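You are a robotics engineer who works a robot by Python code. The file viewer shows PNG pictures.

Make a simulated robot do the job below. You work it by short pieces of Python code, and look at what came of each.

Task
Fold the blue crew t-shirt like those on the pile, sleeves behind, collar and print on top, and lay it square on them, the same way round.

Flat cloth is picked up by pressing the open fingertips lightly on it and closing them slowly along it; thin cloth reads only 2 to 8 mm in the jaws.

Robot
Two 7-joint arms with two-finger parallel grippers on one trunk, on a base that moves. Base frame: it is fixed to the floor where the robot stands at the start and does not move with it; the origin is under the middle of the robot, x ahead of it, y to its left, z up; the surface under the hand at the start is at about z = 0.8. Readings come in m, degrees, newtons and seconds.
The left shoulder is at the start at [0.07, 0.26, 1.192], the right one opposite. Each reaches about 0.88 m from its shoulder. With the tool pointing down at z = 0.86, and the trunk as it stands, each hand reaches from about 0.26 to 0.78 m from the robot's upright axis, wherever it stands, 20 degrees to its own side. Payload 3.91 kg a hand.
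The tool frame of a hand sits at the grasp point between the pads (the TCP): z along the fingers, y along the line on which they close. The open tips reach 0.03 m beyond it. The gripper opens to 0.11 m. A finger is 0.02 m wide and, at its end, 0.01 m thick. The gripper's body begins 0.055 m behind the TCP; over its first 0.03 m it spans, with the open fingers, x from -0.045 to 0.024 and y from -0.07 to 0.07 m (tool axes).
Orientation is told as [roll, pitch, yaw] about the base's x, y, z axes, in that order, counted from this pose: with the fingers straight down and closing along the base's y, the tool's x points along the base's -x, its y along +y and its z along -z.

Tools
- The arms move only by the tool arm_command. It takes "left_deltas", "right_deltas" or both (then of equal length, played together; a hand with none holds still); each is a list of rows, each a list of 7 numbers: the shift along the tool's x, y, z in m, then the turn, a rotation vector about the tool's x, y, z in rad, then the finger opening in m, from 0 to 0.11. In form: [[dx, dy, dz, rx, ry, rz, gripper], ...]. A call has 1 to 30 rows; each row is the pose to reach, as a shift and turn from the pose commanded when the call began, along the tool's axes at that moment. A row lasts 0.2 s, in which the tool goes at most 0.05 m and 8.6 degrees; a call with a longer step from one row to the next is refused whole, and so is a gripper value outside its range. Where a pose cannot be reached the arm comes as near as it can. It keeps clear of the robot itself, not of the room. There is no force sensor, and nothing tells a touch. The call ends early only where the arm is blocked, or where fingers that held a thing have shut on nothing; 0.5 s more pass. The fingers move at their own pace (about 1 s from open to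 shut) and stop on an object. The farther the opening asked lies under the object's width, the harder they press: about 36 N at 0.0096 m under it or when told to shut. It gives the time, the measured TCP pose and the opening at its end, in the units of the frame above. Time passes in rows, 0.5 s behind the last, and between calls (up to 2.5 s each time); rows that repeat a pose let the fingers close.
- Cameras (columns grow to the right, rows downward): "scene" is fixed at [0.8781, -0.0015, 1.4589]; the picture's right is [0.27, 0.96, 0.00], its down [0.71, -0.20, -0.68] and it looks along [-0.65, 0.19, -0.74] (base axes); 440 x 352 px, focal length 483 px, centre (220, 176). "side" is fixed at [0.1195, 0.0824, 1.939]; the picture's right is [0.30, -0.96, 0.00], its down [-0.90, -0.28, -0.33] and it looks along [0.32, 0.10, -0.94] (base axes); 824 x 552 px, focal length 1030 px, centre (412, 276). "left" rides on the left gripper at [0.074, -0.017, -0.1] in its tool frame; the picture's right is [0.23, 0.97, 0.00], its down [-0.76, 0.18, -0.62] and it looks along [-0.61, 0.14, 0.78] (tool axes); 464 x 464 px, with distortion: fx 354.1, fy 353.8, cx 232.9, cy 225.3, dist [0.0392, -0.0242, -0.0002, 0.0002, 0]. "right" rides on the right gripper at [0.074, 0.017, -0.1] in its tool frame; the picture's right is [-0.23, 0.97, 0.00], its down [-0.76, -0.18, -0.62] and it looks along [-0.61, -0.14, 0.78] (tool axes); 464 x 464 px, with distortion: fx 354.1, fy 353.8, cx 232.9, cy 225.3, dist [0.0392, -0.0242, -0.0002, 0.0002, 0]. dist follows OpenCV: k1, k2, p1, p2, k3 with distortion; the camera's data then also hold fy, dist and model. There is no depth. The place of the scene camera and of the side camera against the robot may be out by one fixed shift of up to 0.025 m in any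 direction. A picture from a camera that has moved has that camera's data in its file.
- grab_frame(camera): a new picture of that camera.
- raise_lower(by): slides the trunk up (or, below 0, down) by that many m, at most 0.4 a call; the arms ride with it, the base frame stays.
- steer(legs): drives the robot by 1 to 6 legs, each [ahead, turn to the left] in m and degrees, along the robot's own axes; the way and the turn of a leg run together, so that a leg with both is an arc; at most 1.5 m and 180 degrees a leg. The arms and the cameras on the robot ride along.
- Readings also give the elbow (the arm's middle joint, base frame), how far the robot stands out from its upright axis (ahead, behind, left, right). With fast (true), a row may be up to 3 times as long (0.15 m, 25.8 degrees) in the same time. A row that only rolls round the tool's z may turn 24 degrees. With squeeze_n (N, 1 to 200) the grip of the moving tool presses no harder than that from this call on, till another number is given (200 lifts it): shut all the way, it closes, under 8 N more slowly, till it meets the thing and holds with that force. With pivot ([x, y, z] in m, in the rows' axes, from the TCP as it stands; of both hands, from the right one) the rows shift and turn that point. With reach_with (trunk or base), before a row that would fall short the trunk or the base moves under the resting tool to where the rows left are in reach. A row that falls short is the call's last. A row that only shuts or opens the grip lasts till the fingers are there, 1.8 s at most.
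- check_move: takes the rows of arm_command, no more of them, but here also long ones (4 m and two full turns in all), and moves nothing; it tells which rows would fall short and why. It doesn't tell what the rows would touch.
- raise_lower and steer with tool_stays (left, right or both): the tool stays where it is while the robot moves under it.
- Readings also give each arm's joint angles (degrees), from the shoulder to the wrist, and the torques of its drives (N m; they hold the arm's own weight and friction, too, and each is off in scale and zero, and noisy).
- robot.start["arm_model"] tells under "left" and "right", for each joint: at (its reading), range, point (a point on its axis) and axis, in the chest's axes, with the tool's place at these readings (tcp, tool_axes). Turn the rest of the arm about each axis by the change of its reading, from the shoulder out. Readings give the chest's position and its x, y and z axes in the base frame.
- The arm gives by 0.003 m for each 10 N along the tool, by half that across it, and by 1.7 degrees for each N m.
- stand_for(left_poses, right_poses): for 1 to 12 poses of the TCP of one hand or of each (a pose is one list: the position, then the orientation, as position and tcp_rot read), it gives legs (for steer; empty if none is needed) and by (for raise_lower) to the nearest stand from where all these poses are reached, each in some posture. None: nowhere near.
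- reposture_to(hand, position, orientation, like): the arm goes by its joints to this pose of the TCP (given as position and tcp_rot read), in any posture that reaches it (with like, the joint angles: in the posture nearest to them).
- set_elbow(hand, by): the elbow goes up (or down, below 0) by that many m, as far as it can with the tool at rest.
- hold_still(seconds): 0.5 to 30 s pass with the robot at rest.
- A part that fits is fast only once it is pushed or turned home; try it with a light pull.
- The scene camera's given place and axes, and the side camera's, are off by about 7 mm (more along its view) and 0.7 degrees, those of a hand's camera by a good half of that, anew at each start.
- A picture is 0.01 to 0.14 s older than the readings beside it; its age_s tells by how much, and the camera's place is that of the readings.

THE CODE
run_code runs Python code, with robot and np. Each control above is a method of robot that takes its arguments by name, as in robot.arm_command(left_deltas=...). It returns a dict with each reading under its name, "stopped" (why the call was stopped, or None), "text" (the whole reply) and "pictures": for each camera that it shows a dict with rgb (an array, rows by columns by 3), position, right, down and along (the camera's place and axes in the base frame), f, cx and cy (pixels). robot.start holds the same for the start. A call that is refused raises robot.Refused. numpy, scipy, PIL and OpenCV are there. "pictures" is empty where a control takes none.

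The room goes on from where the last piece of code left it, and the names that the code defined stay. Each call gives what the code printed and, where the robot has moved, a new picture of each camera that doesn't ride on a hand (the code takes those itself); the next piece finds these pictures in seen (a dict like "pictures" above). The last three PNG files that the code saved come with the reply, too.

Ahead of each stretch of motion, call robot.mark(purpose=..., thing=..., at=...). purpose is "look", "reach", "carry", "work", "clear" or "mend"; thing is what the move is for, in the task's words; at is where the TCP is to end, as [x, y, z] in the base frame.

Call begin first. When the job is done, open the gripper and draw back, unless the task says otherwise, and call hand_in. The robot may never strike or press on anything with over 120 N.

Request:
begin()

```text
The code runs in /workdir/runs/start0.
t: 0.0
left_position: [0.5329, 0.336, 1.0361]
left_tcp_rot: [0.0, 0.0, -0.1]
left_width: 0.1099
left_joint angles: [123.7, 38.3, -125.6, 100.1, -72.4, 23.1, 147.1]
left_joint torques: [13.13, -4.83, 5.04, -1.25, -0.05, -0.11, -0.22]
left_elbow: [0.34, 0.475, 1.3499]
right_position: [0.3746, -0.0952, 1.0744]
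right_tcp_rot: [0.0, 0.0, 0.0]
right_width: 0.1099
right_joint angles: [120.9, 16.0, -94.6, 129.2, -73.5, 25.4, -154.3]
right_joint torques: [18.17, 1.68, 6.74, -3.25, 0.32, 0.17, -0.03]
right_elbow: [0.391, -0.335, 1.381]
trunk travel left (down, up): [-0.702, 0.238]
robot x, y, heading: [0.0015, 0.0011, -0.0]
stands out: [0.59, 0.28, 0.56, 0.4]
chest position: [0.0002, 0.0001, 1.1916]
chest axes: [[1.0, 0.0, -0.0002], [0.0, 1.0, -0.0001], [0.0002, 0.0001, 1.0]]
at 0 s; pictures: scene, side
```

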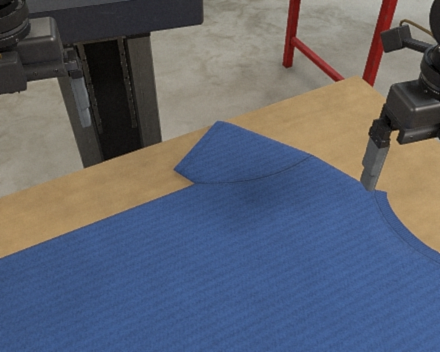

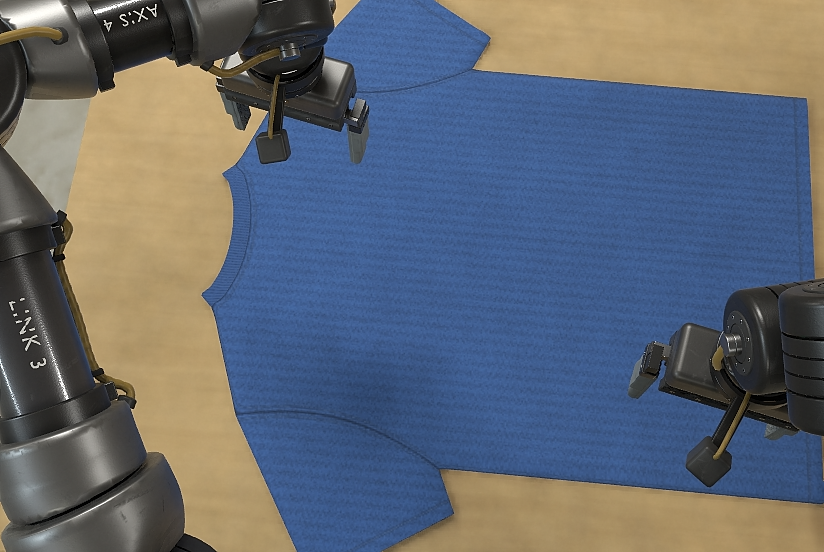

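```python
from PIL import Image
import json
print(robot.start.keys())
def save(p,name,scale=1):
    im=Image.fromarray(p['rgb'])
    if scale!=1: im=im.resize((int(im.width*scale),int(im.height*scale)),Image.LANCZOS)
    im.save(name)
P0={}
for c in ['left','right','scene','side']:
    r=robot.grab_frame(camera=c)
    P0[c]=r['pictures'][c]
    print(c,{k:v for k,v in P0[c].items() if k!='rgb'})
save(P0['left'],'l.png',2);save(P0['right'],'r.png',2);save(P0['scene'],'s.png',2)
print(robot.start['arm_model'])
print(robot.start['text'])
```

```text
dict_keys(['stopped', 'text', 't', 'left_position', 'left_tcp_rot', 'left_width', 'left_joint angles', 'left_joint torques', 'left_elbow', 'right_position', 'right_tcp_rot', 'right_width', 'right_joint angles', 'right_joint torques', 'right_elbow', 'trunk travel left (down, up)', 'robot x, y, heading', 'stands out', 'chest position', 'chest axes', 'pictures', 'arm_model'])
left {'position': array([0.4595, 0.319 , 1.1362]), 'right': array([-2.266e-01,  9.740e-01, -2.000e-04]), 'down': array([0.7631, 0.1777, 0.6214]), 'along': array([ 0.6053,  0.1407, -0.7835]), 'f': 354.1, 'cx': 232.9, 'cy': 225.3, 'fy': 353.8, 'dist': array([ 0.0392, -0.0242, -0.0002,  0.0002,  0.    ]), 'model': 'radial', 'age_s': 0.048}
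right {'position': array([ 0.3004, -0.0789,  1.1746]), 'right': array([ 0.2264,  0.9741, -0.0014]), 'down': array([ 0.764 , -0.1767,  0.6206]), 'along': array([ 0.6041, -0.1415, -0.7842]), 'f': 354.1, 'cx': 232.9, 'cy': 225.3, 'fy': 353.8, 'dist': array([ 0.0392, -0.0242, -0.0002,  0.0002,  0.    ]), 'model': 'radial', 'age_s': 0.022}
scene {'position': array([ 0.8781, -0.0015,  1.4589]), 'right': array([0.2742, 0.9617, 0.    ]), 'down': array([ 0.7082, -0.2019, -0.6765]), 'along': array([-0.6506,  0.1855, -0.7364]), 'f': 482.8, 'cx': 220.0, 'cy': 176.0, 'age_s': 0.02}
side {'position': array([0.1195, 0.0824, 1.939 ]), 'right': array([ 0.2964, -0.9551,  0.    ]), 'down': array([-0.9013, -0.2797, -0.3308]), 'along': array([ 0.3159,  0.098 , -0.9437]), 'f': 1030.0, 'cx': 412.0, 'cy': 276.0, 'age_s': 0.045}
{'left': {'at': [123.68, 38.33, -125.59, 100.12, -72.4, 23.06, 147.15], 'range': [[-66.0, 170.0], [-23.0, 147.0], [-147.0, 147.0], [2.0, 144.0], [-84.0, 84.0], [-115.0, 115.0], [-172.0, 172.0]], 'point': [[0.0698, 0.1877, 0.0001], [0.0698, 0.26, 0.0001], [0.1439, 0.3304, 0.0495], [0.3398, 0.4749, 0.1584], [0.5068, 0.3193, 0.1061], [0.5324, 0.3358, 0.0348], [0.5324, 0.3358, -0.0202]], 'axis': [[0.0, -1.0, -0.0001], [-0.5547, -0.0001, 0.8321], [-0.6528, -0.6201, -0.4352], [0.1508, 0.4566, -0.8768], [-0.7731, -0.4983, -0.3924], [-0.5417, 0.8406, -0.0003], [-0.0009, -0.0002, 1.0]], 'slides': [False, False, False, False, False, False, False], 'tcp': [0.5325, 0.3358, -0.1552], 'tool_axes': [[-1.0, 0.001, -0.0009], [0.001, 1.0, 0.0002], [0.0009, 0.0002, -1.0]]}, 'right': {'at': [120.9, 15.99, -94.59, 129.24, -73.5, 25.38, -154.26], 'range': [[-66.0, 170.0], [-23.0, 147.0], [-147.0, 147.0], [2.0, 144.0], [-84.0, 84.0], [-115.0, 115.0], [-172.0, 172.0]], 'point': [[0.0698, -0.1879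, 0.0001], [0.0698, -0.2603, 0.0001], [0.1634, -0.2915, 0.0561], [0.3905, -0.3348, 0.1892], [0.3444, -0.1099, 0.143], [0.3743, -0.0955, 0.0729], [0.3742, -0.0955, 0.0179]], 'axis': [[0.0, -1.0, -0.0001], [0.5137, 0.0001, -0.8579], [0.8247, -0.2755, 0.4938], [-0.4932, 0.0769, 0.8665], [0.8138, 0.3927, 0.4283], [-0.4347, 0.9006, 0.0003], [-0.0005, 0.0001, -1.0]], 'slides': [False, False, False, False, False, False, False], 'tcp': [0.3742, -0.0955, -0.1171], 'tool_axes': [[-1.0, -0.0005, 0.0005], [-0.0005, 1.0, 0.0001], [-0.0005, 0.0001, -1.0]]}}
t: 0.0
left_position: [0.5329, 0.336, 1.0361]
left_tcp_rot: [0.0, 0.0, -0.1]
left_width: 0.1099
left_joint angles: [123.7, 38.3, -125.6, 100.1, -72.4, 23.1, 147.1]
left_joint torques: [13.13, -4.83, 5.04, -1.25, -0.05, -0.11, -0.22]
left_elbow: [0.34, 0.475, 1.3499]
right_position: [0.3746, -0.0952, 1.0744]
right_tcp_rot: [0.0, 0.0, 0.0]
right_width: 0.1099
right_joint angles: [120.9, 16.0, -94.6, 129.2, -73.5, 25.4, -154.3]
right_joint torques: [18.17, 1.68, 6.74, -3.25, 0.32, 0.17, -0.03]
right_elbow: [0.391, -0.335, 1.381]
trunk travel left (down, up): [-0.702, 0.238]
robot x, y, heading: [0.0015, 0.0011, -0.0]
stands out: [0.59, 0.28, 0.56, 0.4]
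chest position: [0.0002, 0.0001, 1.1916]
chest axes: [[1.0, 0.0, -0.0002], [0.0, 1.0, -0.0001], [0.0002, 0.0001, 1.0]]
at 0 s; pictures: l.png, r.png, s.png
```

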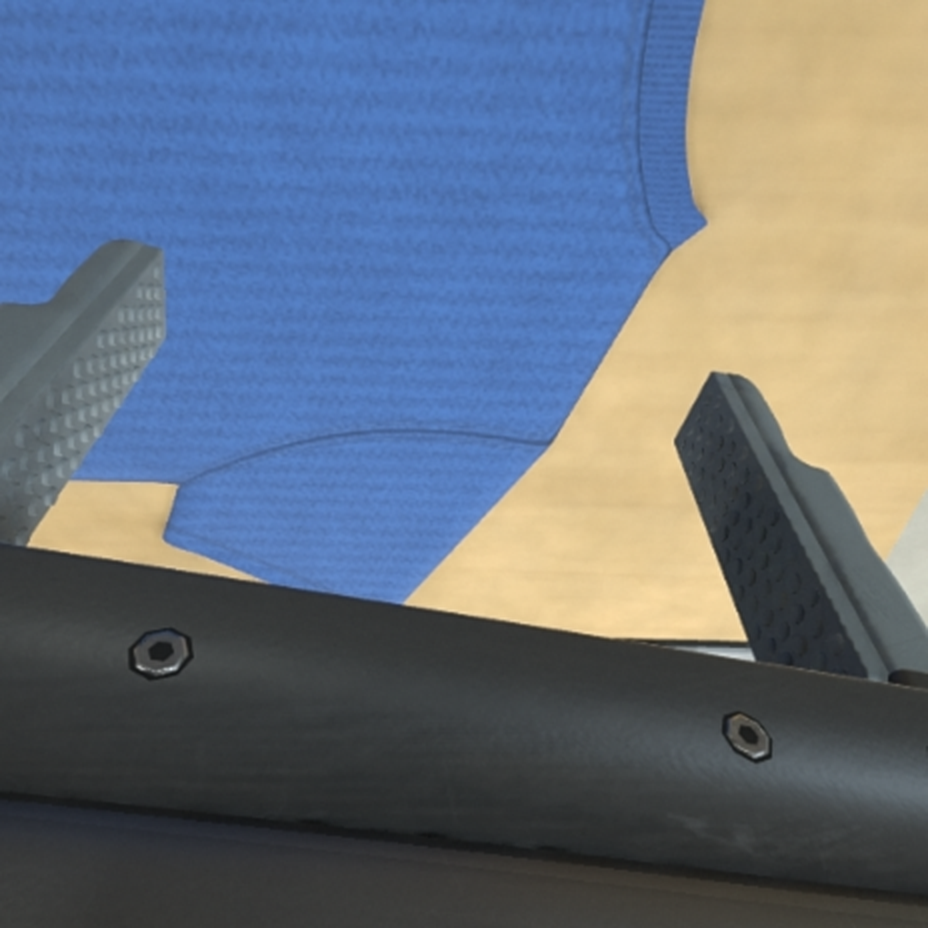

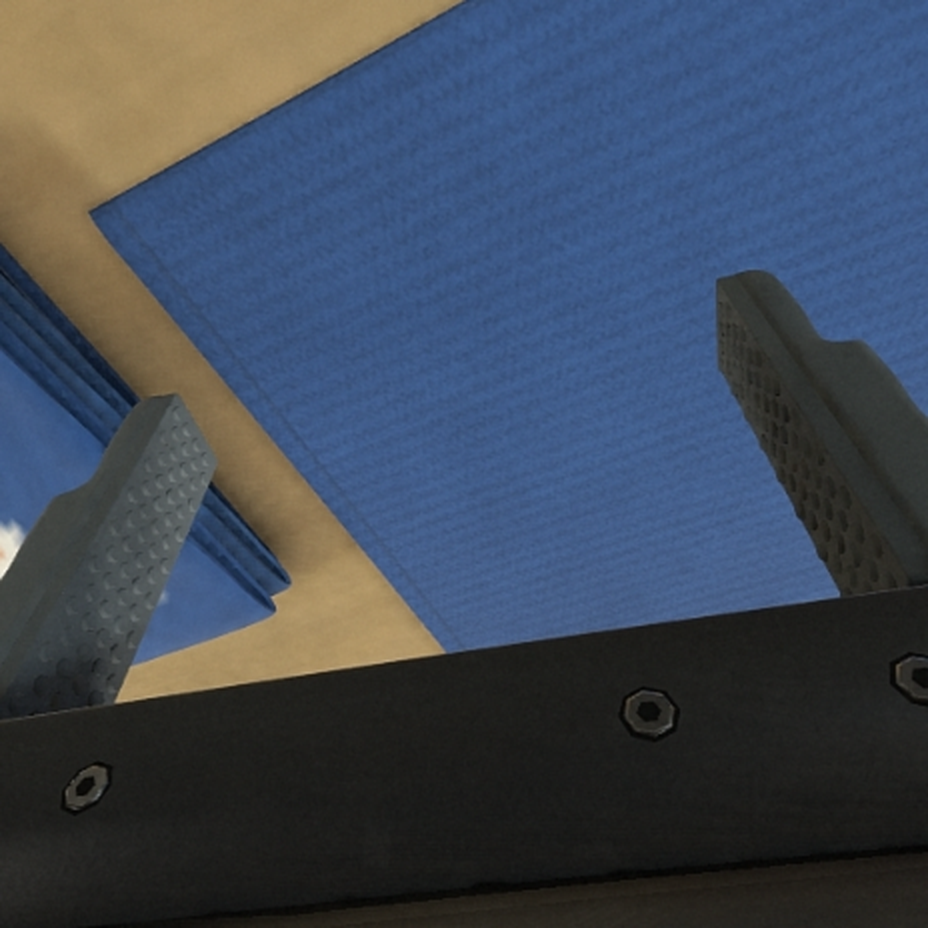

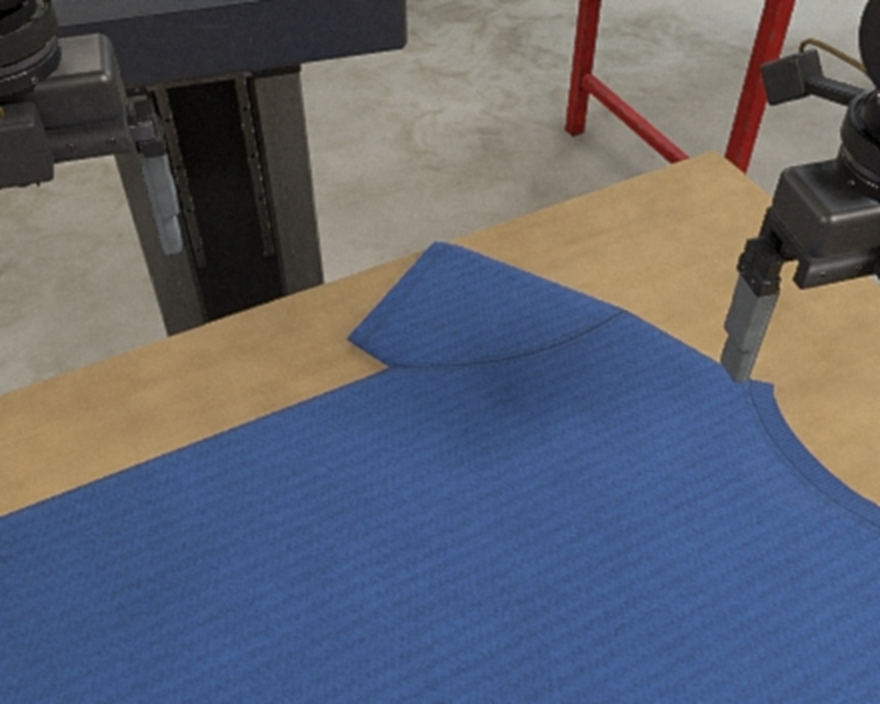

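```python
import cv2
from PIL import ImageDraw
def proj(p,X):
    X=np.asarray(X,float); d=X-p['position']
    z=d@p['along']; x=(d@p['right'])/z; y=(d@p['down'])/z
    if 'dist' in p:
        k1,k2,p1,p2,k3=p['dist']; r2=x*x+y*y
        r2c=np.minimum(r2,1.5)
        f=1+k1*r2c+k2*r2c**2
        x,y=x*f+2*p1*x*y+p2*(r2+2*x*x), y*f+p1*(r2+2*y*y)+2*p2*x*y
    u=p['cx']+p['f']*x; v=p['cy']+p.get('fy',p['f'])*y
    u=np.where(z>0,u,-1e4)
    return np.stack([u,v],-1)
def ray(p,u,v):
    x=(u-p['cx'])/p['f']; y=(v-p['cy'])/p.get('fy',p['f'])
    if 'dist' in p:
        K=np.array([[p['f'],0,p['cx']],[0,p['fy'],p['cy']],[0,0,1]])
        x,y=cv2.undistortPoints(np.array([[[u,v]]],float),K,np.array(p['dist']))[0,0]
    d=p['along']+x*p['right']+y*p['down']; return d/np.linalg.norm(d)
def bp(p,u,v,z=0.8):
    d=ray(p,u,v); return p['position']+d*(z-p['position'][2])/d[2]
def tri(obs):
    A=np.zeros((3,3));b=np.zeros(3)
    for p,u,v in obs:
        d=ray(p,u,v);M=np.eye(3)-np.outer(d,d);A+=M;b+=M@p['position']
    X=np.linalg.solve(A,b)
    return X,[np.round(proj(p,X)-[u,v],1) for p,u,v in obs]
def ortho(p,z=0.8,xr=(0.1,1.1),yr=(-0.8,0.7),res=0.0015,grid=0.1):
    xs=np.arange(xr[1],xr[0],-res); ys=np.arange(yr[1],yr[0],-res)
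    X,Y=np.meshgrid(xs,ys,indexing='ij')
    uv=proj(p,np.stack([X,Y,np.full_like(X,z)],-1)).astype(np.float32)
    im=cv2.remap(p['rgb'],uv[...,0],uv[...,1],cv2.INTER_CUBIC)
    im=Image.fromarray(im); d=ImageDraw.Draw(im,'RGBA')
    if grid:
        for x in np.arange(np.ceil(xr[0]/grid)*grid,xr[1],grid):
            r=(xr[1]-x)/res; d.line([(0,r),(im.width,r)],fill=(255,255,255,70)); d.text((2,r),'%.2f'%x,fill=(255,255,0,255))
        for y in np.arange(np.ceil(yr[0]/grid)*grid,yr[1],grid):
            c=(yr[1]-y)/res; d.line([(c,0),(c,im.height)],fill=(255,255,255,70)); d.text((c+2,2),'%.2f'%y,fill=(255,255,0,255))
    return im
ortho(P0['side']).save('o1.png'); ortho(P0['right']).save('o2.png'); 
a=ortho(P0['left'],res=0.002);b=ortho(P0['scene'],res=0.002)
im=Image.new('RGB',(a.width,a.height*2));im.paste(a,(0,0));im.paste(b,(0,a.height));im.save('o3.png')
```

```text
at 0 s; pictures: o1.png, o2.png, o3.png
```

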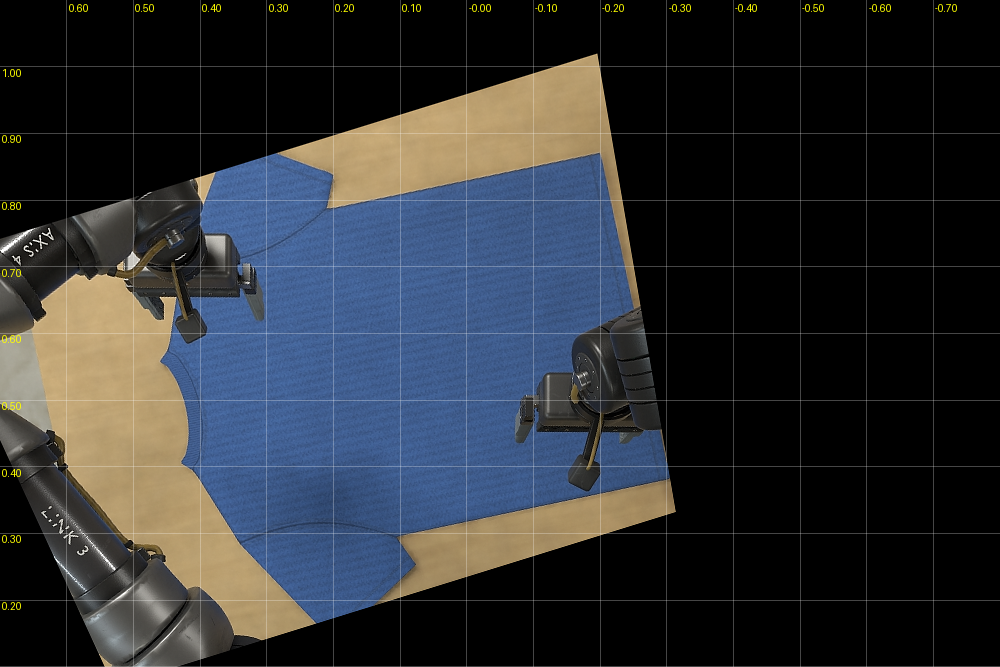

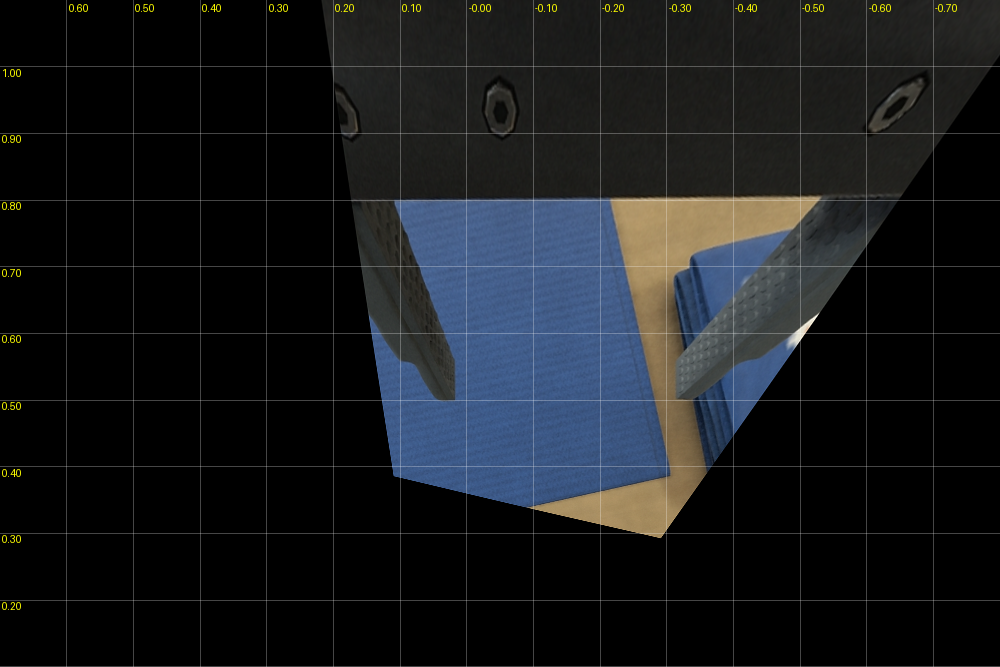

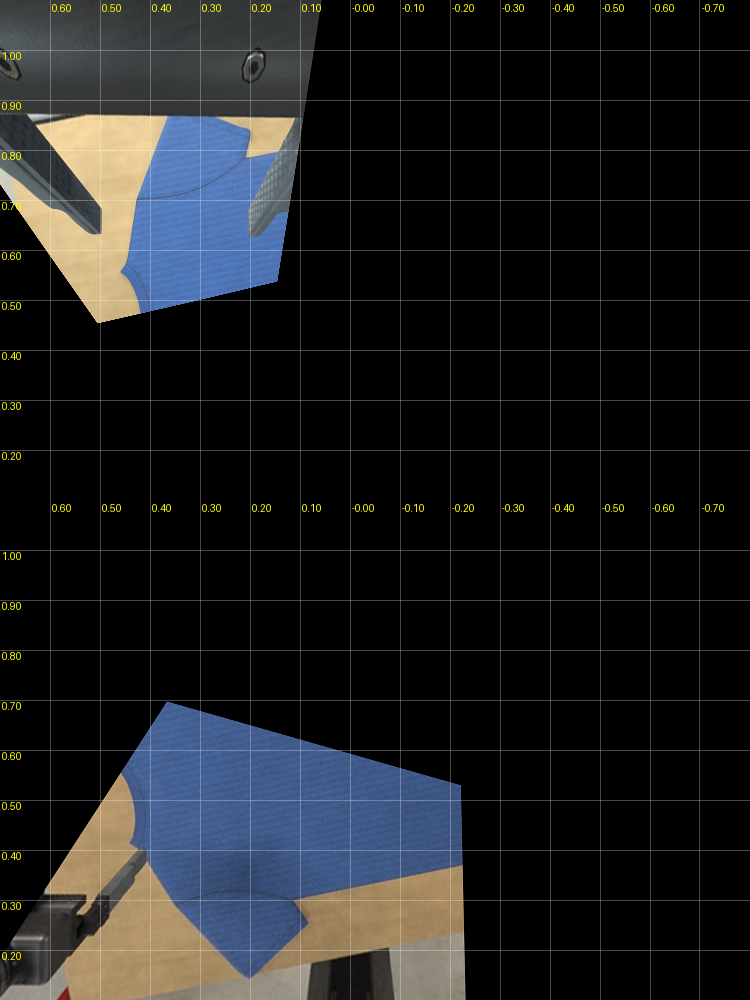

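```python
from scipy.spatial.transform import Rotation as Rot, Slerp
R0=np.diag([-1.,1,-1])
def RPY(r,p,y): return Rot.from_euler('xyz',[r,p,y],degrees=True).as_matrix()@R0
def toRPY(R): return Rot.from_matrix(R@R0.T).as_euler('xyz',degrees=True)
last=robot.start
CMD={h:[np.array(last[h+'_position'],float),RPY(*last[h+'_tcp_rot']),0.11] for h in ('left','right')}
def sync(r=None,hands=('left','right')):
    r=r or last
    for h in hands:
        CMD[h][0]=np.array(r[h+'_position'],float); CMD[h][1]=RPY(*r[h+'_tcp_rot'])
def rows_of(h,poses):
    p0,Rr,_=CMD[h]
    return [[float(a) for a in list(Rr.T@(np.asarray(p)-p0))+list(Rot.from_matrix(Rr.T@R).as_rotvec())+[min(max(g,0),0.11)]] for p,R,g in poses]
def show(r):
    for h in ('left','right'):
        print(h,r[h+'_position'],r[h+'_tcp_rot'],'w',r[h+'_width'],'err',np.round((np.array(r[h+'_position'])-CMD[h][0])*1000,1),'q',r[h+'_joint angles'],'tq',r[h+'_joint torques'],'elb',r[h+'_elbow'])
    print('t',r['t'],'stopped',r['stopped'],'base',r['robot x, y, heading'],'chest',r['chest position'])
def play(left=None,right=None,check=False,quiet=False,**kw):
    global last
    a={}
    if left is not None: a['left_deltas']=rows_of('left',left)
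    if right is not None: a['right_deltas']=rows_of('right',right)
    if check:
        r=robot.check_move(**a); print(r['text']); return r
    r=robot.arm_command(**a,**kw); last=r
    for h,ps in (('left',left),('right',right)):
        if ps is not None: CMD[h]=[np.array(ps[-1][0],float),ps[-1][1],ps[-1][2]]
    if r['stopped']: print('STOPPED',r['text'])
    if not quiet: show(r)
    return r
def ease(n,a=0.25):
    # trapezoid speed profile, n samples in (0,1]
    t=np.arange(1,n+1)/n; v=1/(1-a)
    return np.where(t<a,v*t*t/(2*a),np.where(t>1-a,1-v*(1-t)**2/(2*a),v*(t-a/2)))
def bez(pts,s):
    pts=[np.asarray(p,float) for p in pts]
    while len(pts)>1: pts=[(1-s)*a+s*b for a,b in zip(pts[:-1],pts[1:])]
    return pts[0]
def seg(start,p,R,g,n,via=(),rs=1.0,a=0.25):
    p0,Ra,g0=start
    ss=np.linspace(0,1,400); C=np.array([bez([p0,*via,p],s) for s in ss]); L=np.r_[0,np.cumsum(np.linalg.norm(np.diff(C,axis=0),axis=1))]
    sl=Slerp([0,1],Rot.from_matrix([Ra,R])); out=[]
    for e in ease(n,a):
        s=np.interp(e*L[-1],L,ss) if L[-1]>1e-6 else e
        out.append((bez([p0,*via,p],s),sl(min(1,e/rs)).as_matrix(),g0+(g-g0)*min(1,e/rs)))
    return out
def steps(h,ps):
    q=[CMD[h]]+list(ps)
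    return max(np.linalg.norm(b[0]-a[0]) for a,b in zip(q,q[1:])),max(np.degrees(Rot.from_matrix(a[1].T@b[1]).magnitude()) for a,b in zip(q,q[1:]))
# shirt landmarks from side camera
S=P0['side']
lm=dict(hem_far=(807,98),hem_near=(823,503),pit_far=(473,69),pit_near=(440,468),sl_far_u=(490,37),sl_near_u=(454,513),sh_near=(236,413),neck_near=(202,294),neck_far=(222,174))
for k,v in lm.items(): print(k,np.round(bp(S,*v),4))
print(tri([(S,823,503),(P0['right'],44.5,106)]))
print(tri([(S,440,468),(P0['scene'],194.5,183.5)]))
print(tri([(S,454,513),(P0['scene'],174,170)]))
print(tri([(S,222,174),(P0['left'],353.5,111)]))
print(tri([(S,473,69),(P0['left'],89,242.5)]))
print(tri([(S,202,294),(P0['scene'],386.5,192)]))
pr=seg(CMD['right'],[0.50,-0.29,1.20],RPY(0,0,-78),0.11,14)
print(steps('right',pr)); play(right=pr,check=True)
```

```text
hem_far [ 0.8715 -0.2002  0.8   ]
hem_near [ 0.3834 -0.3039  0.8   ]
pit_far [0.7877 0.2092 0.8   ]
pit_near [0.2962 0.1049 0.8   ]
sl_far_u [0.8388 0.2014 0.8   ]
sl_near_u [0.2542 0.0765 0.8   ]
sh_near [0.2871 0.3407 0.8   ]
neck_near [0.4071 0.4277 0.8   ]
neck_far [0.5577 0.4599 0.8   ]
(array([ 0.38571318, -0.30437107,  0.79893366]), [array([ 0.5, -1.8]), array([-0.9, -2. ])])
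(array([0.2975107 , 0.11007362, 0.79656974]), [array([-4.1, -2. ]), array([-2.8,  0.3])])
(array([0.25506933, 0.08123601, 0.79788354]), [array([-4. , -1.8]), array([-2.6,  0.3])])
(array([0.55453988, 0.45709288, 0.80789579]), [array([0.1, 0.2]), array([0.1, 0.2])])
(array([0.7886979 , 0.20938641, 0.79822178]), [array([0., 0.]), array([0., 0.])])
(array([0.4115356 , 0.43660851, 0.79512564]), [array([-4.9, -4.2]), array([-4.4,  0.7])])
(np.float64(0.025098004726867202), np.float64(7.428571428571444))
every row is in reach
at 0 s; pictures: scene, side
```

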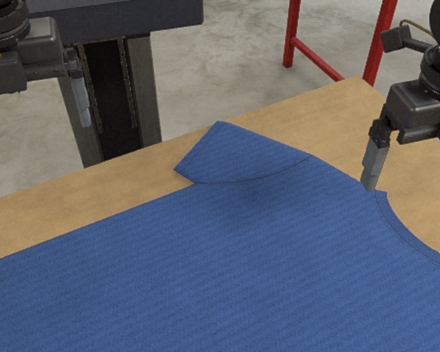

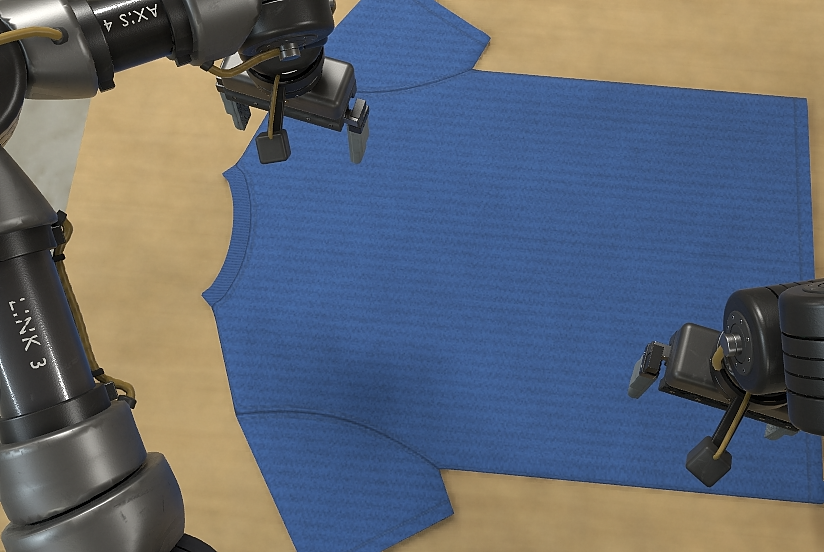

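```python
robot.mark(purpose="look",thing="pile of folded t-shirts",at=[0.50,-0.29,1.20])
pr=seg(CMD['right'],[0.50,-0.29,1.20],RPY(0,0,-78),0.11,13)
r=play(right=pr)
def grab(c): return robot.grab_frame(camera=c)['pictures'][c]
P1=grab('right'); save(P1,'r.png',2)
ortho(P1,z=0.85,xr=(0.2,0.9),yr=(-0.9,-0.2),res=0.0008,grid=0.05).save('o1.png')
```

```text
left [0.5333, 0.3358, 1.0359] [0.0, 0.0, -0.1] w 0.1099 err [ 0.4 -0.2 -0.2] q [123.6, 38.3, -125.6, 100.1, -72.4, 23.1, 147.1] tq [13.49, -5.38, 4.79, -1.36, -0.05, -0.16, -0.2] elb [0.34, 0.475, 1.3499]
right [0.5008, -0.2904, 1.1995] [-0.1, 0.1, -78.0] w 0.1099 err [ 0.8 -0.4 -0.5] q [146.2, 27.9, -132.1, 98.5, -74.0, 45.6, -133.4] tq [17.88, -3.9, 5.98, -4.63, 0.25, 0.09, 0.01] elb [0.28, -0.417, 1.467]
t 3.0 stopped None base [0.0015, 0.0011, -0.0] chest [0.0005, -0.0002, 1.1916]
at 3 s; pictures: scene, side, r.png, o1.png
```

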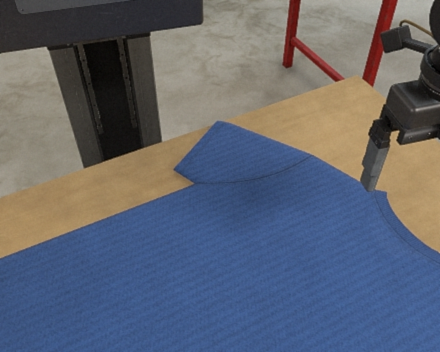

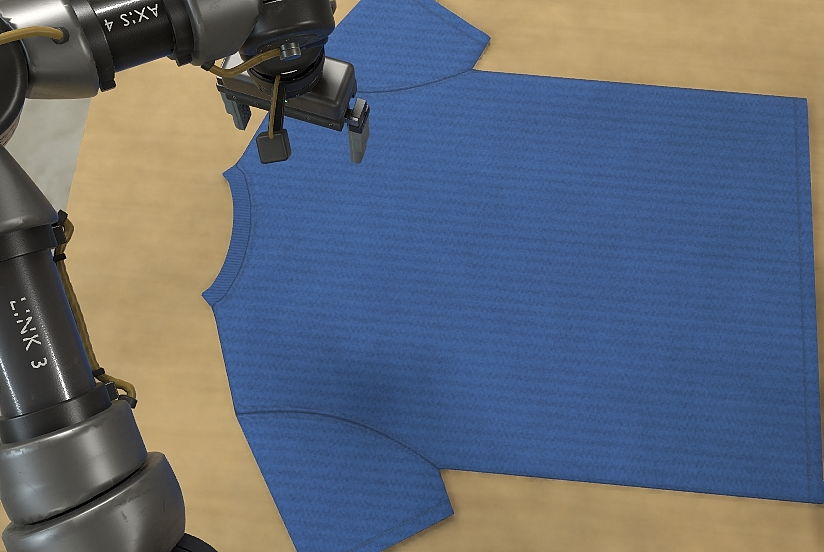

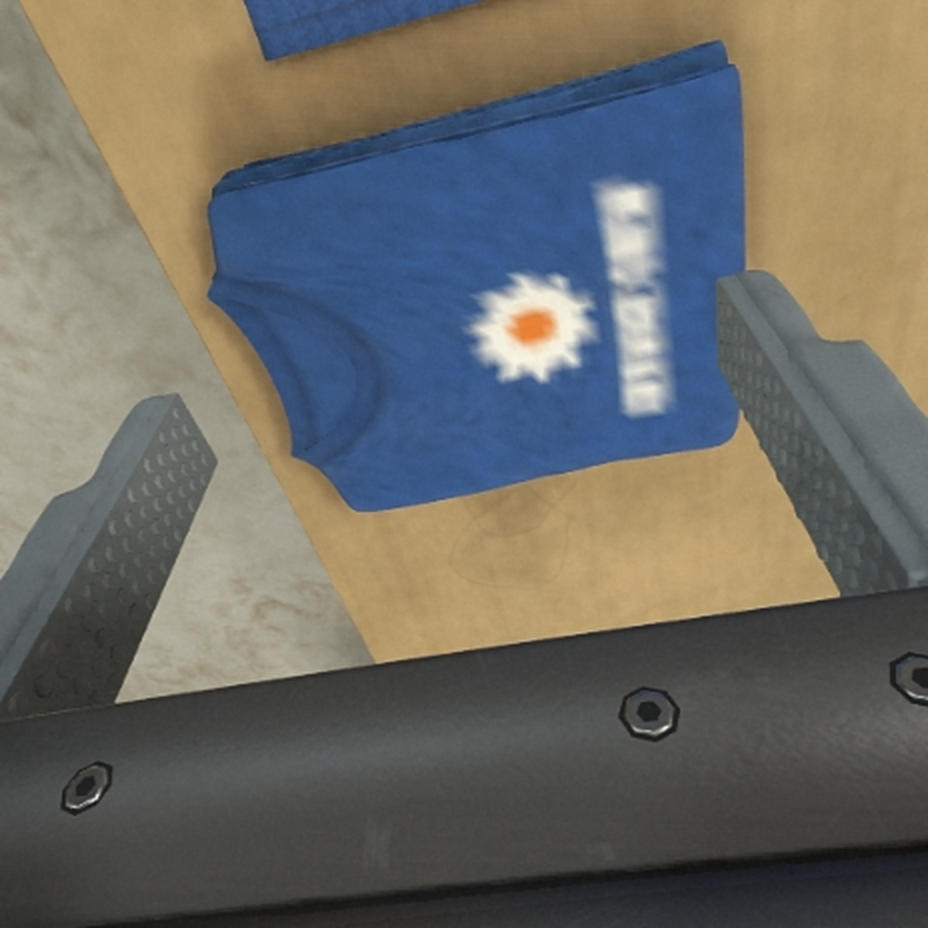

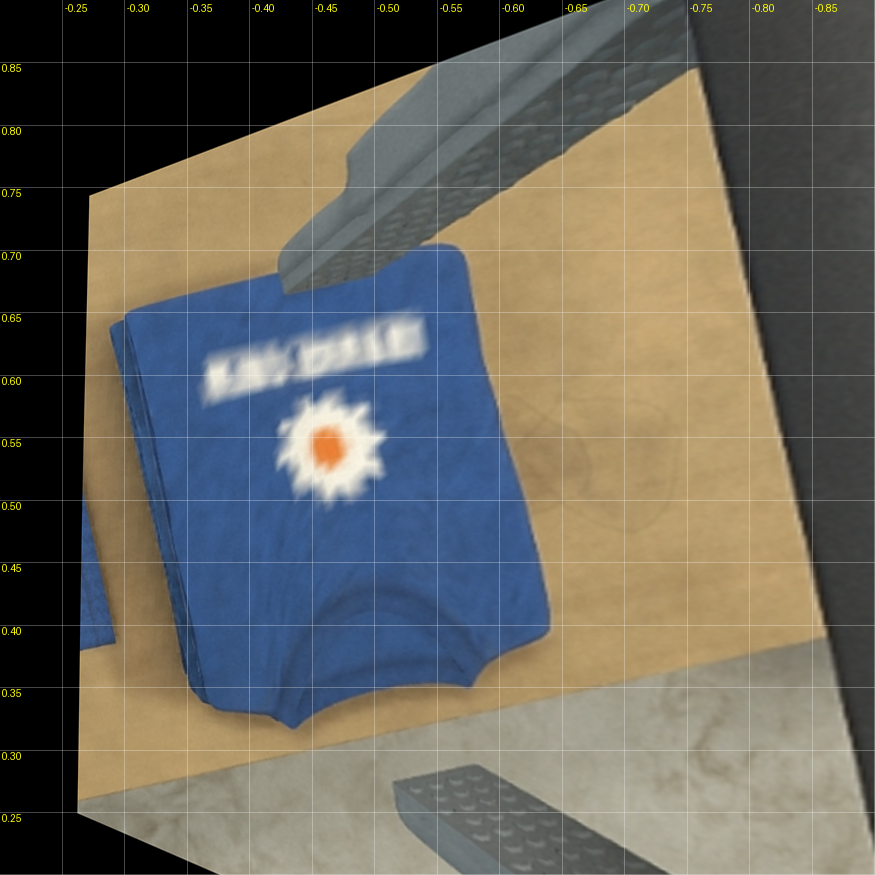

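```python
def crop(p,box,s,name=None):
    im=Image.fromarray(p['rgb']).crop(box); im=im.resize((im.width*s,im.height*s),Image.BICUBIC)
    if name: im.save(name)
    return im
print(tri([(P0['right'],137.5,305),(P1,368,33.5)]))
print(tri([(P0['right'],145,291),(P1,360,21)]))
print(tri([(P0['right'],44.5,106),(P1,133,30)]))
crop(P0['right'],(0,100,180,360),4,'a.png'); crop(P1,(90,0,390,270),3,'b.png')
```

```text
(array([ 0.64800475, -0.29702356,  0.85986674]), [array([-1.8, -0.4]), array([ 1.6, -2.2])])
(array([ 0.64237818, -0.28777399,  0.84143376]), [array([-1.8, -0.5]), array([ 1.6, -2.2])])
(array([ 0.38108765, -0.29489022,  0.81990821]), [array([-3.6, -1.2]), array([ 1.5, -2.4])])
at 3 s; pictures: a.png, b.png
```

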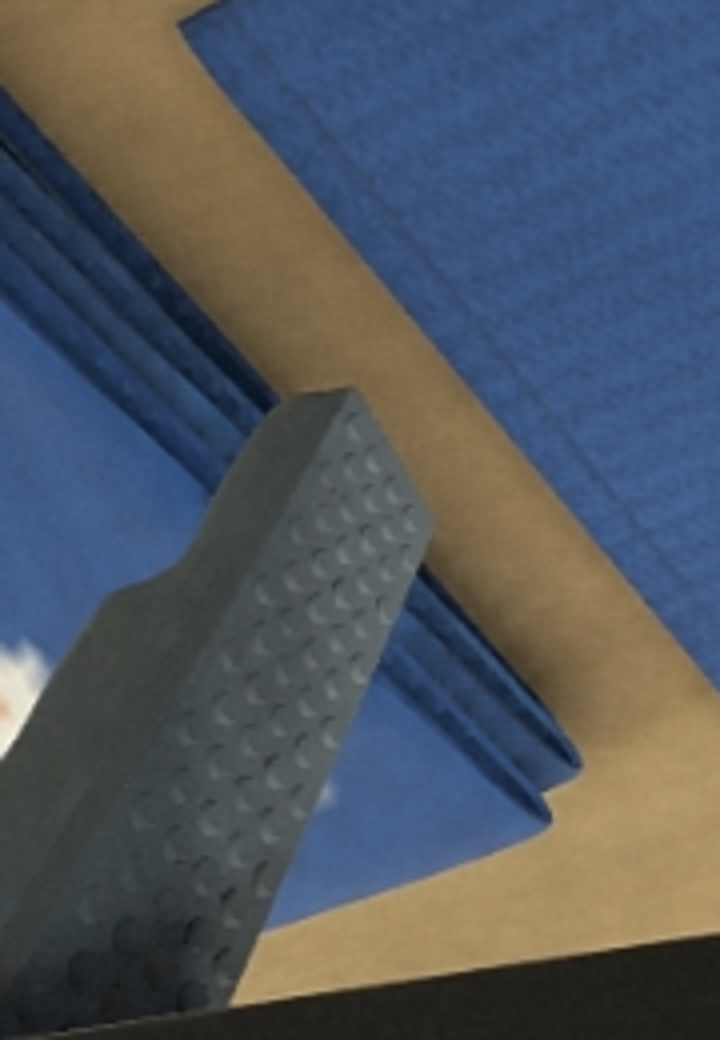

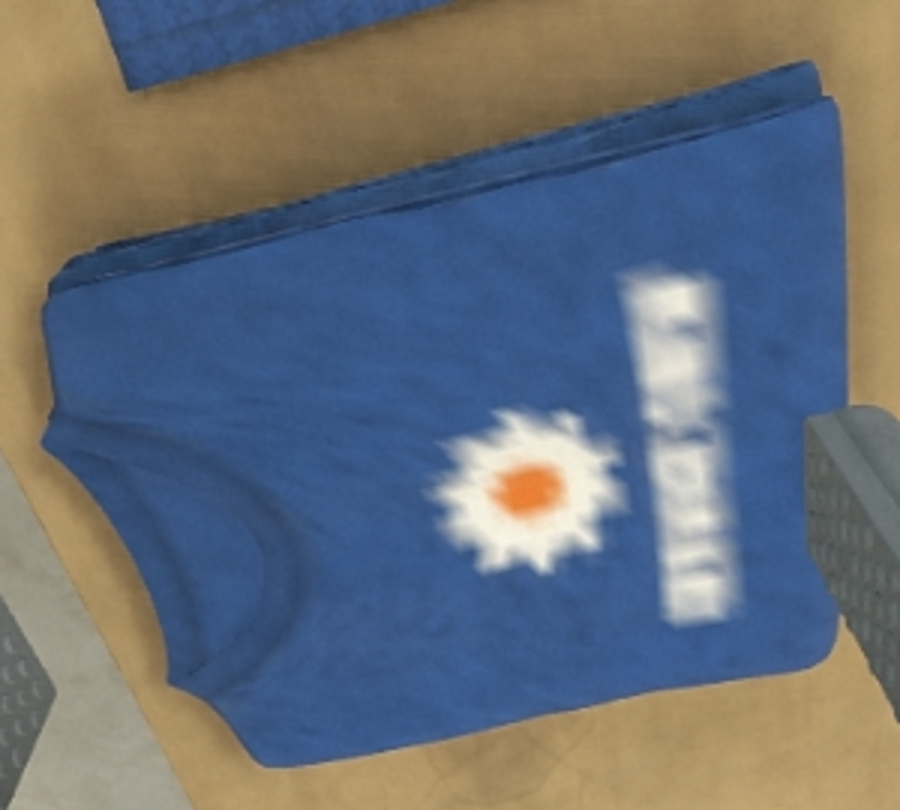

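```python
TH=np.radians(11.9); EV=np.array([np.cos(TH),np.sin(TH),0]); EU=np.array([-np.sin(TH),np.cos(TH),0]); EZ=np.array([0,0,1.])
def W(v,u,z): return v*EV+u*EU+z*EZ
def VU(p): p=np.asarray(p,float); return np.array([p@EV,p@EU,p[2]])
def orthoT(p,z=0.802,vr=(0.1,1.0),ur=(-0.5,0.5),res=0.001,grid=0.05):
    vs=np.arange(vr[1],vr[0],-res); us=np.arange(ur[1],ur[0],-res)
    V,U=np.meshgrid(vs,us,indexing='ij')
    uv=proj(p,V[...,None]*EV+U[...,None]*EU+z*EZ).astype(np.float32)
    im=Image.fromarray(cv2.remap(p['rgb'],uv[...,0],uv[...,1],cv2.INTER_CUBIC)); d=ImageDraw.Draw(im,'RGBA')
    if grid:
        for x in np.arange(np.ceil(vr[0]/grid)*grid,vr[1],grid):
            r=(vr[1]-x)/res; d.line([(0,r),(im.width,r)],fill=(255,255,255,50)); d.text((2,r),'%.2f'%x,fill=(255,255,0,255))
        for y in np.arange(np.ceil(ur[0]/grid)*grid,ur[1],grid):
            c=(ur[1]-y)/res; d.line([(c,0),(c,im.height)],fill=(255,255,255,50)); d.text((c+2,2),'%.2f'%y,fill=(255,255,0,255))
    return im
S1=seen['side']
for k,v in lm.items(): print(k,np.round(VU(bp(S,*v,z=0.802)),4))
print('tip near',VU(bp(P0['scene'],219,120.5,0.802)),'pit',VU(bp(P0['scene'],194.5,183.5,0.802)),'u-end',VU(bp(P0['scene'],174,170,0.802)),'edge',VU(bp(P0['scene'],0,197,0.8)),VU(bp(P0['scene'],357,76,0.8)))
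orthoT(S1).save('a.png')
orthoT(P1,z=0.84,vr=(0.1,0.7),ur=(-0.85,-0.3),res=0.0007).save('b.png')
YW=-78.1
def TR(tu=0,tv=0,yaw=YW):
    # tool orientation: fingers lean toward +v by tv, toward +u by tu (deg)
    return Rot.from_rotvec(np.radians(tu)*EV).as_matrix()@Rot.from_rotvec(-np.radians(tv)*EU).as_matrix()@RPY(0,0,yaw)
print(TR(tv=20)[:,2]@EV,TR(tu=20)[:,2]@EU, TR()[:,1]@EV)
play(left=[(W(0.23,0.13,0.9),TR(),0.05),(W(0.23,0.13,0.83),TR(),0.05),(W(0.42,0.13,1.0),TR(tv=-10),0),(W(0.62,0.13,0.84),TR(tv=-25),0)],
     right=[(W(0.345,-0.345,0.9),TR(),0.05),(W(0.345,-0.345,0.83),TR(),0.05),(W(0.42,-0.345,0.9),TR(tv=-10),0),(W(0.5,-0.345,0.84),TR(tv=-25),0)],check=True)
for name,Rl,Rr in [('vert',TR(),TR()),('tilt30',TR(tv=30,yaw=11.9),TR(tv=30,yaw=11.9)),('tilt40',TR(tv=40,yaw=11.9),TR(tv=40,yaw=11.9))]:
    pl=W(0.89,0.13,0.83);prr=W(0.778,-0.345,0.83)
    s=robot.stand_for(left_poses=[list(map(float,pl))+list(map(float,toRPY(Rl)))],right_poses=[list(map(float,prr))+list(map(float,toRPY(Rr)))])
    print(name,s['text'])
```

```text
hem_far [ 0.8103 -0.3748  0.802 ]
hem_near [ 0.3122 -0.3756  0.802 ]
pit_far [0.8127 0.0423 0.802 ]
pit_near [0.3111 0.0416 0.802 ]
sl_far_u [0.861  0.0242 0.802 ]
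sl_near_u [0.2643 0.0225 0.802 ]
sh_near [0.3508 0.2738 0.802 ]
neck_near [0.4859 0.3341 0.802 ]
neck_far [0.6397 0.3345 0.802 ]
tip near [0.18648493 0.16987007 0.802     ] pit [0.31988458 0.04931256 0.802     ] u-end [0.27156606 0.03011776 0.802     ] edge [ 0.18553497 -0.27056605  0.8       ] [0.19494669 0.52226841 0.8       ]
0.3420201433256687 0.3420201433256687 0.9999999999999999
left hand would fall short: row 1, 2, 3 (row 1: joint 4 at its end (1 is at the shoulder); short by 0.183 m and 36.0 degrees; another posture of the arm reaches the last pose; with reach_with the robot looks for a place from which the rows are in reach)
vert legs: [[0.0, -33.7], [0.2704, 0.0], [0.0, 33.7]]
by: -0.1
tilt30 legs: [[0.15, 0.0]]
by: -0.1
tilt40 legs: [[0.15, 0.0]]
by: 0.0
at 3 s; pictures: scene, side, a.png, b.png
```

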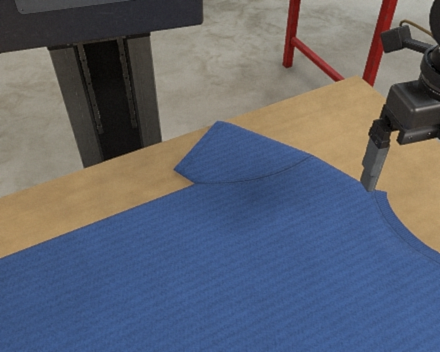

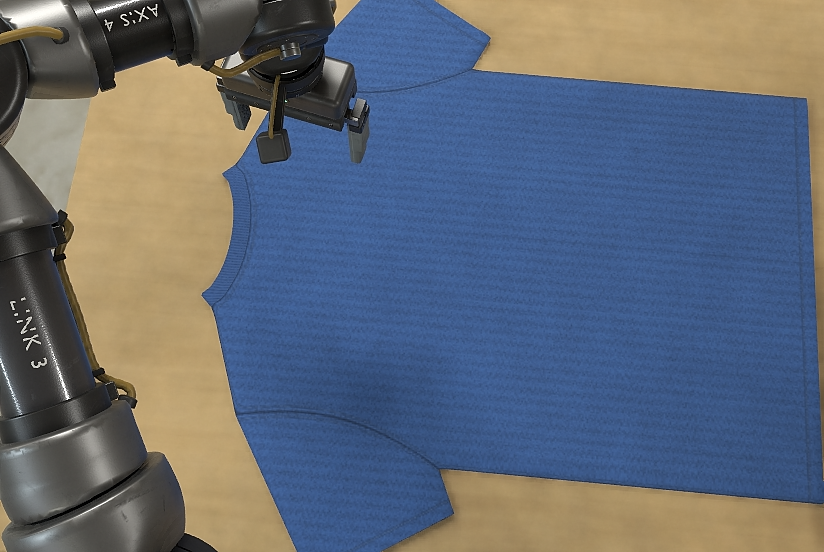

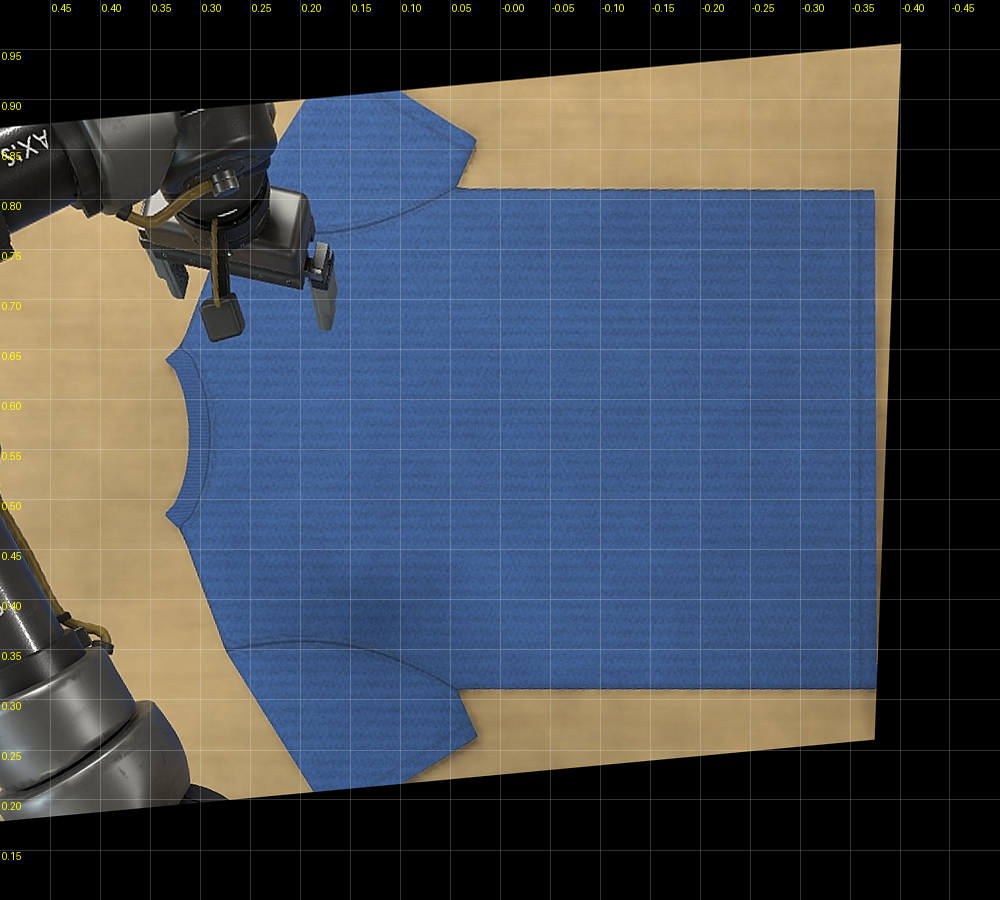

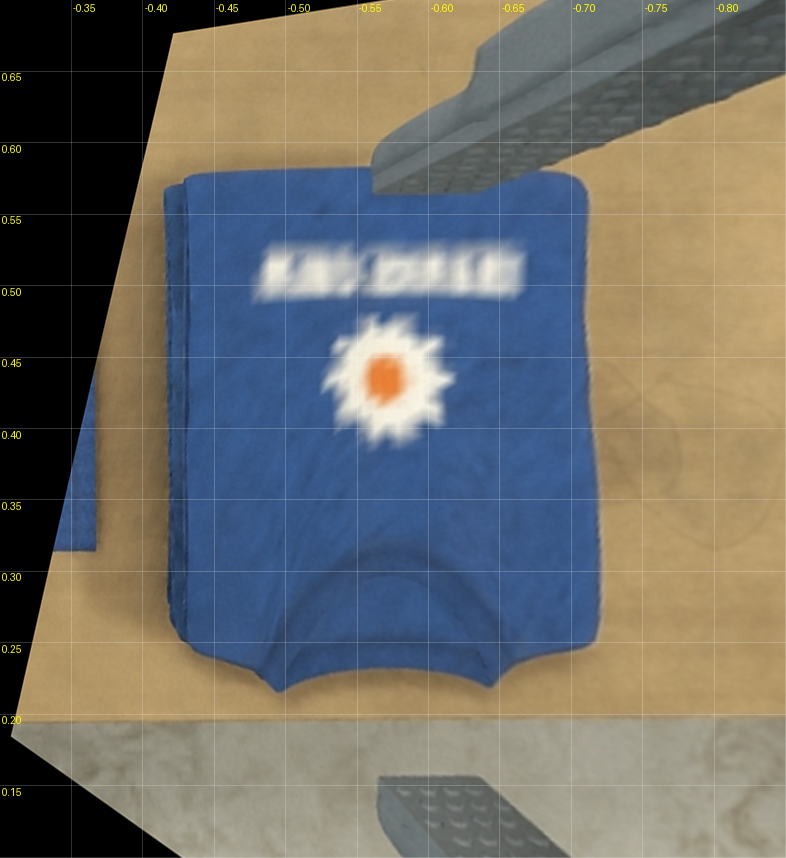

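```python
from scipy.optimize import least_squares
AM=robot.start['arm_model']
def rodr(a,t):
    K=np.array([[0,-a[2],a[1]],[a[2],0,-a[0]],[-a[1],a[0],0]]); return np.eye(3)+np.sin(t)*K+(1-np.cos(t))*K@K
MD={h:dict(at=np.array(m['at']),rng=np.array(m['range']),pt=np.array(m['point']),ax=np.array(m['axis'])/np.linalg.norm(m['axis'],axis=1)[:,None],tcp=np.array(m['tcp']),Rt=np.array(m['tool_axes']).T) for h,m in AM.items()}
def fk(h,q,full=False):
    m=MD[h]; R=np.eye(3); t=np.zeros(3); P=[];A=[]
    for i in range(7):
        P.append(R@m['pt'][i]+t); A.append(R@m['ax'][i])
        Ri=rodr(m['ax'][i],np.radians(q[i]-m['at'][i]))
        t=t+R@(m['pt'][i]-Ri@m['pt'][i]); R=R@Ri
    if full: return R@m['tcp']+t,R@m['Rt'],np.array(P),np.array(A)
    return R@m['tcp']+t,R@m['Rt']
def to_chest(p,R,base):
    x,y,hd,z=base; Rz=rodr([0,0,1],np.radians(hd)); return Rz.T@(np.asarray(p)-[x,y,z]),Rz.T@R
def ik(h,p,R,base,q0,mar=3,it=60):
    pc,Rc=to_chest(p,R,base); m=MD[h]; lo=m['rng'][:,0]+mar; hi=m['rng'][:,1]-mar; q=np.clip(np.array(q0,float),lo,hi)
    for _ in range(it):
        t,Rt,P,A=fk(h,q,True)
        e=np.r_[pc-t,0.3*cv2.Rodrigues(Rc@Rt.T)[0].ravel()]
        if np.linalg.norm(e)<2e-4: break
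        J=np.vstack([np.cross(A,t-P).T,0.3*A.T]); free=np.ones(7,bool)
        for k in range(3):
            Jf=J*free; dq=np.degrees(Jf.T@np.linalg.solve(Jf@Jf.T+4e-4*np.eye(6),e))
            bad=((q<=lo+1e-6)&(dq<0))|((q>=hi-1e-6)&(dq>0))
            if not bad.any(): break
            free&=~bad
        dq*=min(1,15/max(np.abs(dq).max(),1e-9)); q=np.clip(q+dq,lo,hi)
    return q,np.linalg.norm(e)
rng=np.random.default_rng(0)
def ikm(h,p,R,base,n=10):
    out=[]
    for k in range(n):
        q0=last[h+'_joint angles'] if k==0 else rng.uniform(MD[h]['rng'][:,0],MD[h]['rng'][:,1])
        q,e=ik(h,p,R,base,q0); out.append((e,q))
    return out
B0=(0.0005,0,0,1.1916)
print(fk('right',last['right_joint angles'])[0]+[0,0,1.1916],last['right_position'])
for h in ['left']:
    for q4 in [2,10,20,60,100,130,144]:
        q=np.array(MD[h]['at']);q[3]=q4; t,Rt,P,A=fk(h,q,True); print(q4,np.linalg.norm(P[5]-P[1]),np.linalg.norm(P[4]-P[1]))
    t,Rt,P,A=fk(h,np.zeros(7),True); print(np.round(P,3),np.round(A,2),t,Rt)
for dz in [0,0.1]:
  for e,q in ikm('left',W(0.23,0.13,0.83),TR(),(0,0,0,1.1916+dz)): print(dz,round(e,4),np.round(q))
```

```text
[ 0.50013576 -0.29039276  1.20030104] [0.5008, -0.2904, 1.1995]
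2 0.6392021826429904 0.6114933111784824
10 0.6412837900642253 0.6137129758626052
20 0.6397108887842462 0.612519648203996
60 0.5879280207808258 0.5644738469863158
100 0.47048666182212484 0.4539753411508572
130 0.350618781736339 0.3410374925946376
144 0.2899937806008224 0.2840391155654128
[[ 0.07   0.188  0.   ]
 [ 0.07   0.26   0.   ]
 [ 0.07   0.26  -0.113]
 [ 0.101  0.26  -0.378]
 [ 0.07   0.26  -0.61 ]
 [ 0.07   0.26  -0.688]
 [ 0.07   0.26  -0.743]] [[ 0. -1. -0.]
 [ 1. -0.  0.]
 [-0. -0.  1.]
 [ 0. -1. -0.]
 [ 1.  0.  0.]
 [ 0. -1. -0.]
 [-0. -0.  1.]] [ 0.06981426  0.25992738 -0.87791998] [[-1.00000090e+00 -4.01621179e-05  8.08011773e-05]
 [-4.03385752e-05  1.00000052e+00  4.48272408e-05]
 [-8.10030243e-05  4.39240004e-05 -1.00000042e+00]]
0 0.0616 [  94.   -7. -144.  141.  -44.  -31.  143.]
0 0.3792 [  51.    4. -144.    5.   81.  112.  169.]
0 0.1054 [ 167.  144.  125.  141.   25. -102.  -39.]
0 0.1882 [  54.  -20.  144.  141.  -81. -112. -139.]
0 0.1636 [-63. 144.  22. 141. -27.  -7.  91.]
0 0.1121 [ 85. -20. 144. 141.  62. -36.  78.]
0 0.4381 [ 74. -20. -10. 141.   6. 112. -53.]
0 0.1138 [  69.  -20. -135.  141.  -81.  -36. -169.]
0 0.1636 [-63. 144.  22. 141. -27.  -7.  91.]
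0 0.5237 [ 167.  144. -144.    5.  -81.   17. -103.]
0.1 0.0 [  75.   -1. -144.  139.  -61.  -49.  146.]
0.1 0.0912 [ -36.  -20.  -13.  134.   81.  -69. -169.]
0.1 0.0 [  74.    0. -142.  139.  -63.  -49.  146.]
0.1 0.0336 [ 167.  144.  122.  141.   25. -102.  -38.]
0.1 0.2086 [-63. 144.   4. 141.  -9. -16.  77.]
0.1 0.068 [ 64. -20. 144. 141.  81. -62.  56.]
0.1 0.0949 [167. 144. 144. 134. -81. -71.  53.]
0.1 0.2907 [  46.  -20.   84.    5.   81.    9. -149.]
0.1 0.1455 [-32. -20.   3. 134.  81. -84. 169.]
0.1 0.0 [ -31.   -5.   -8.  138.  -26. -110.  -49.]
at 3 s; pictures: none, as the robot has not moved
```

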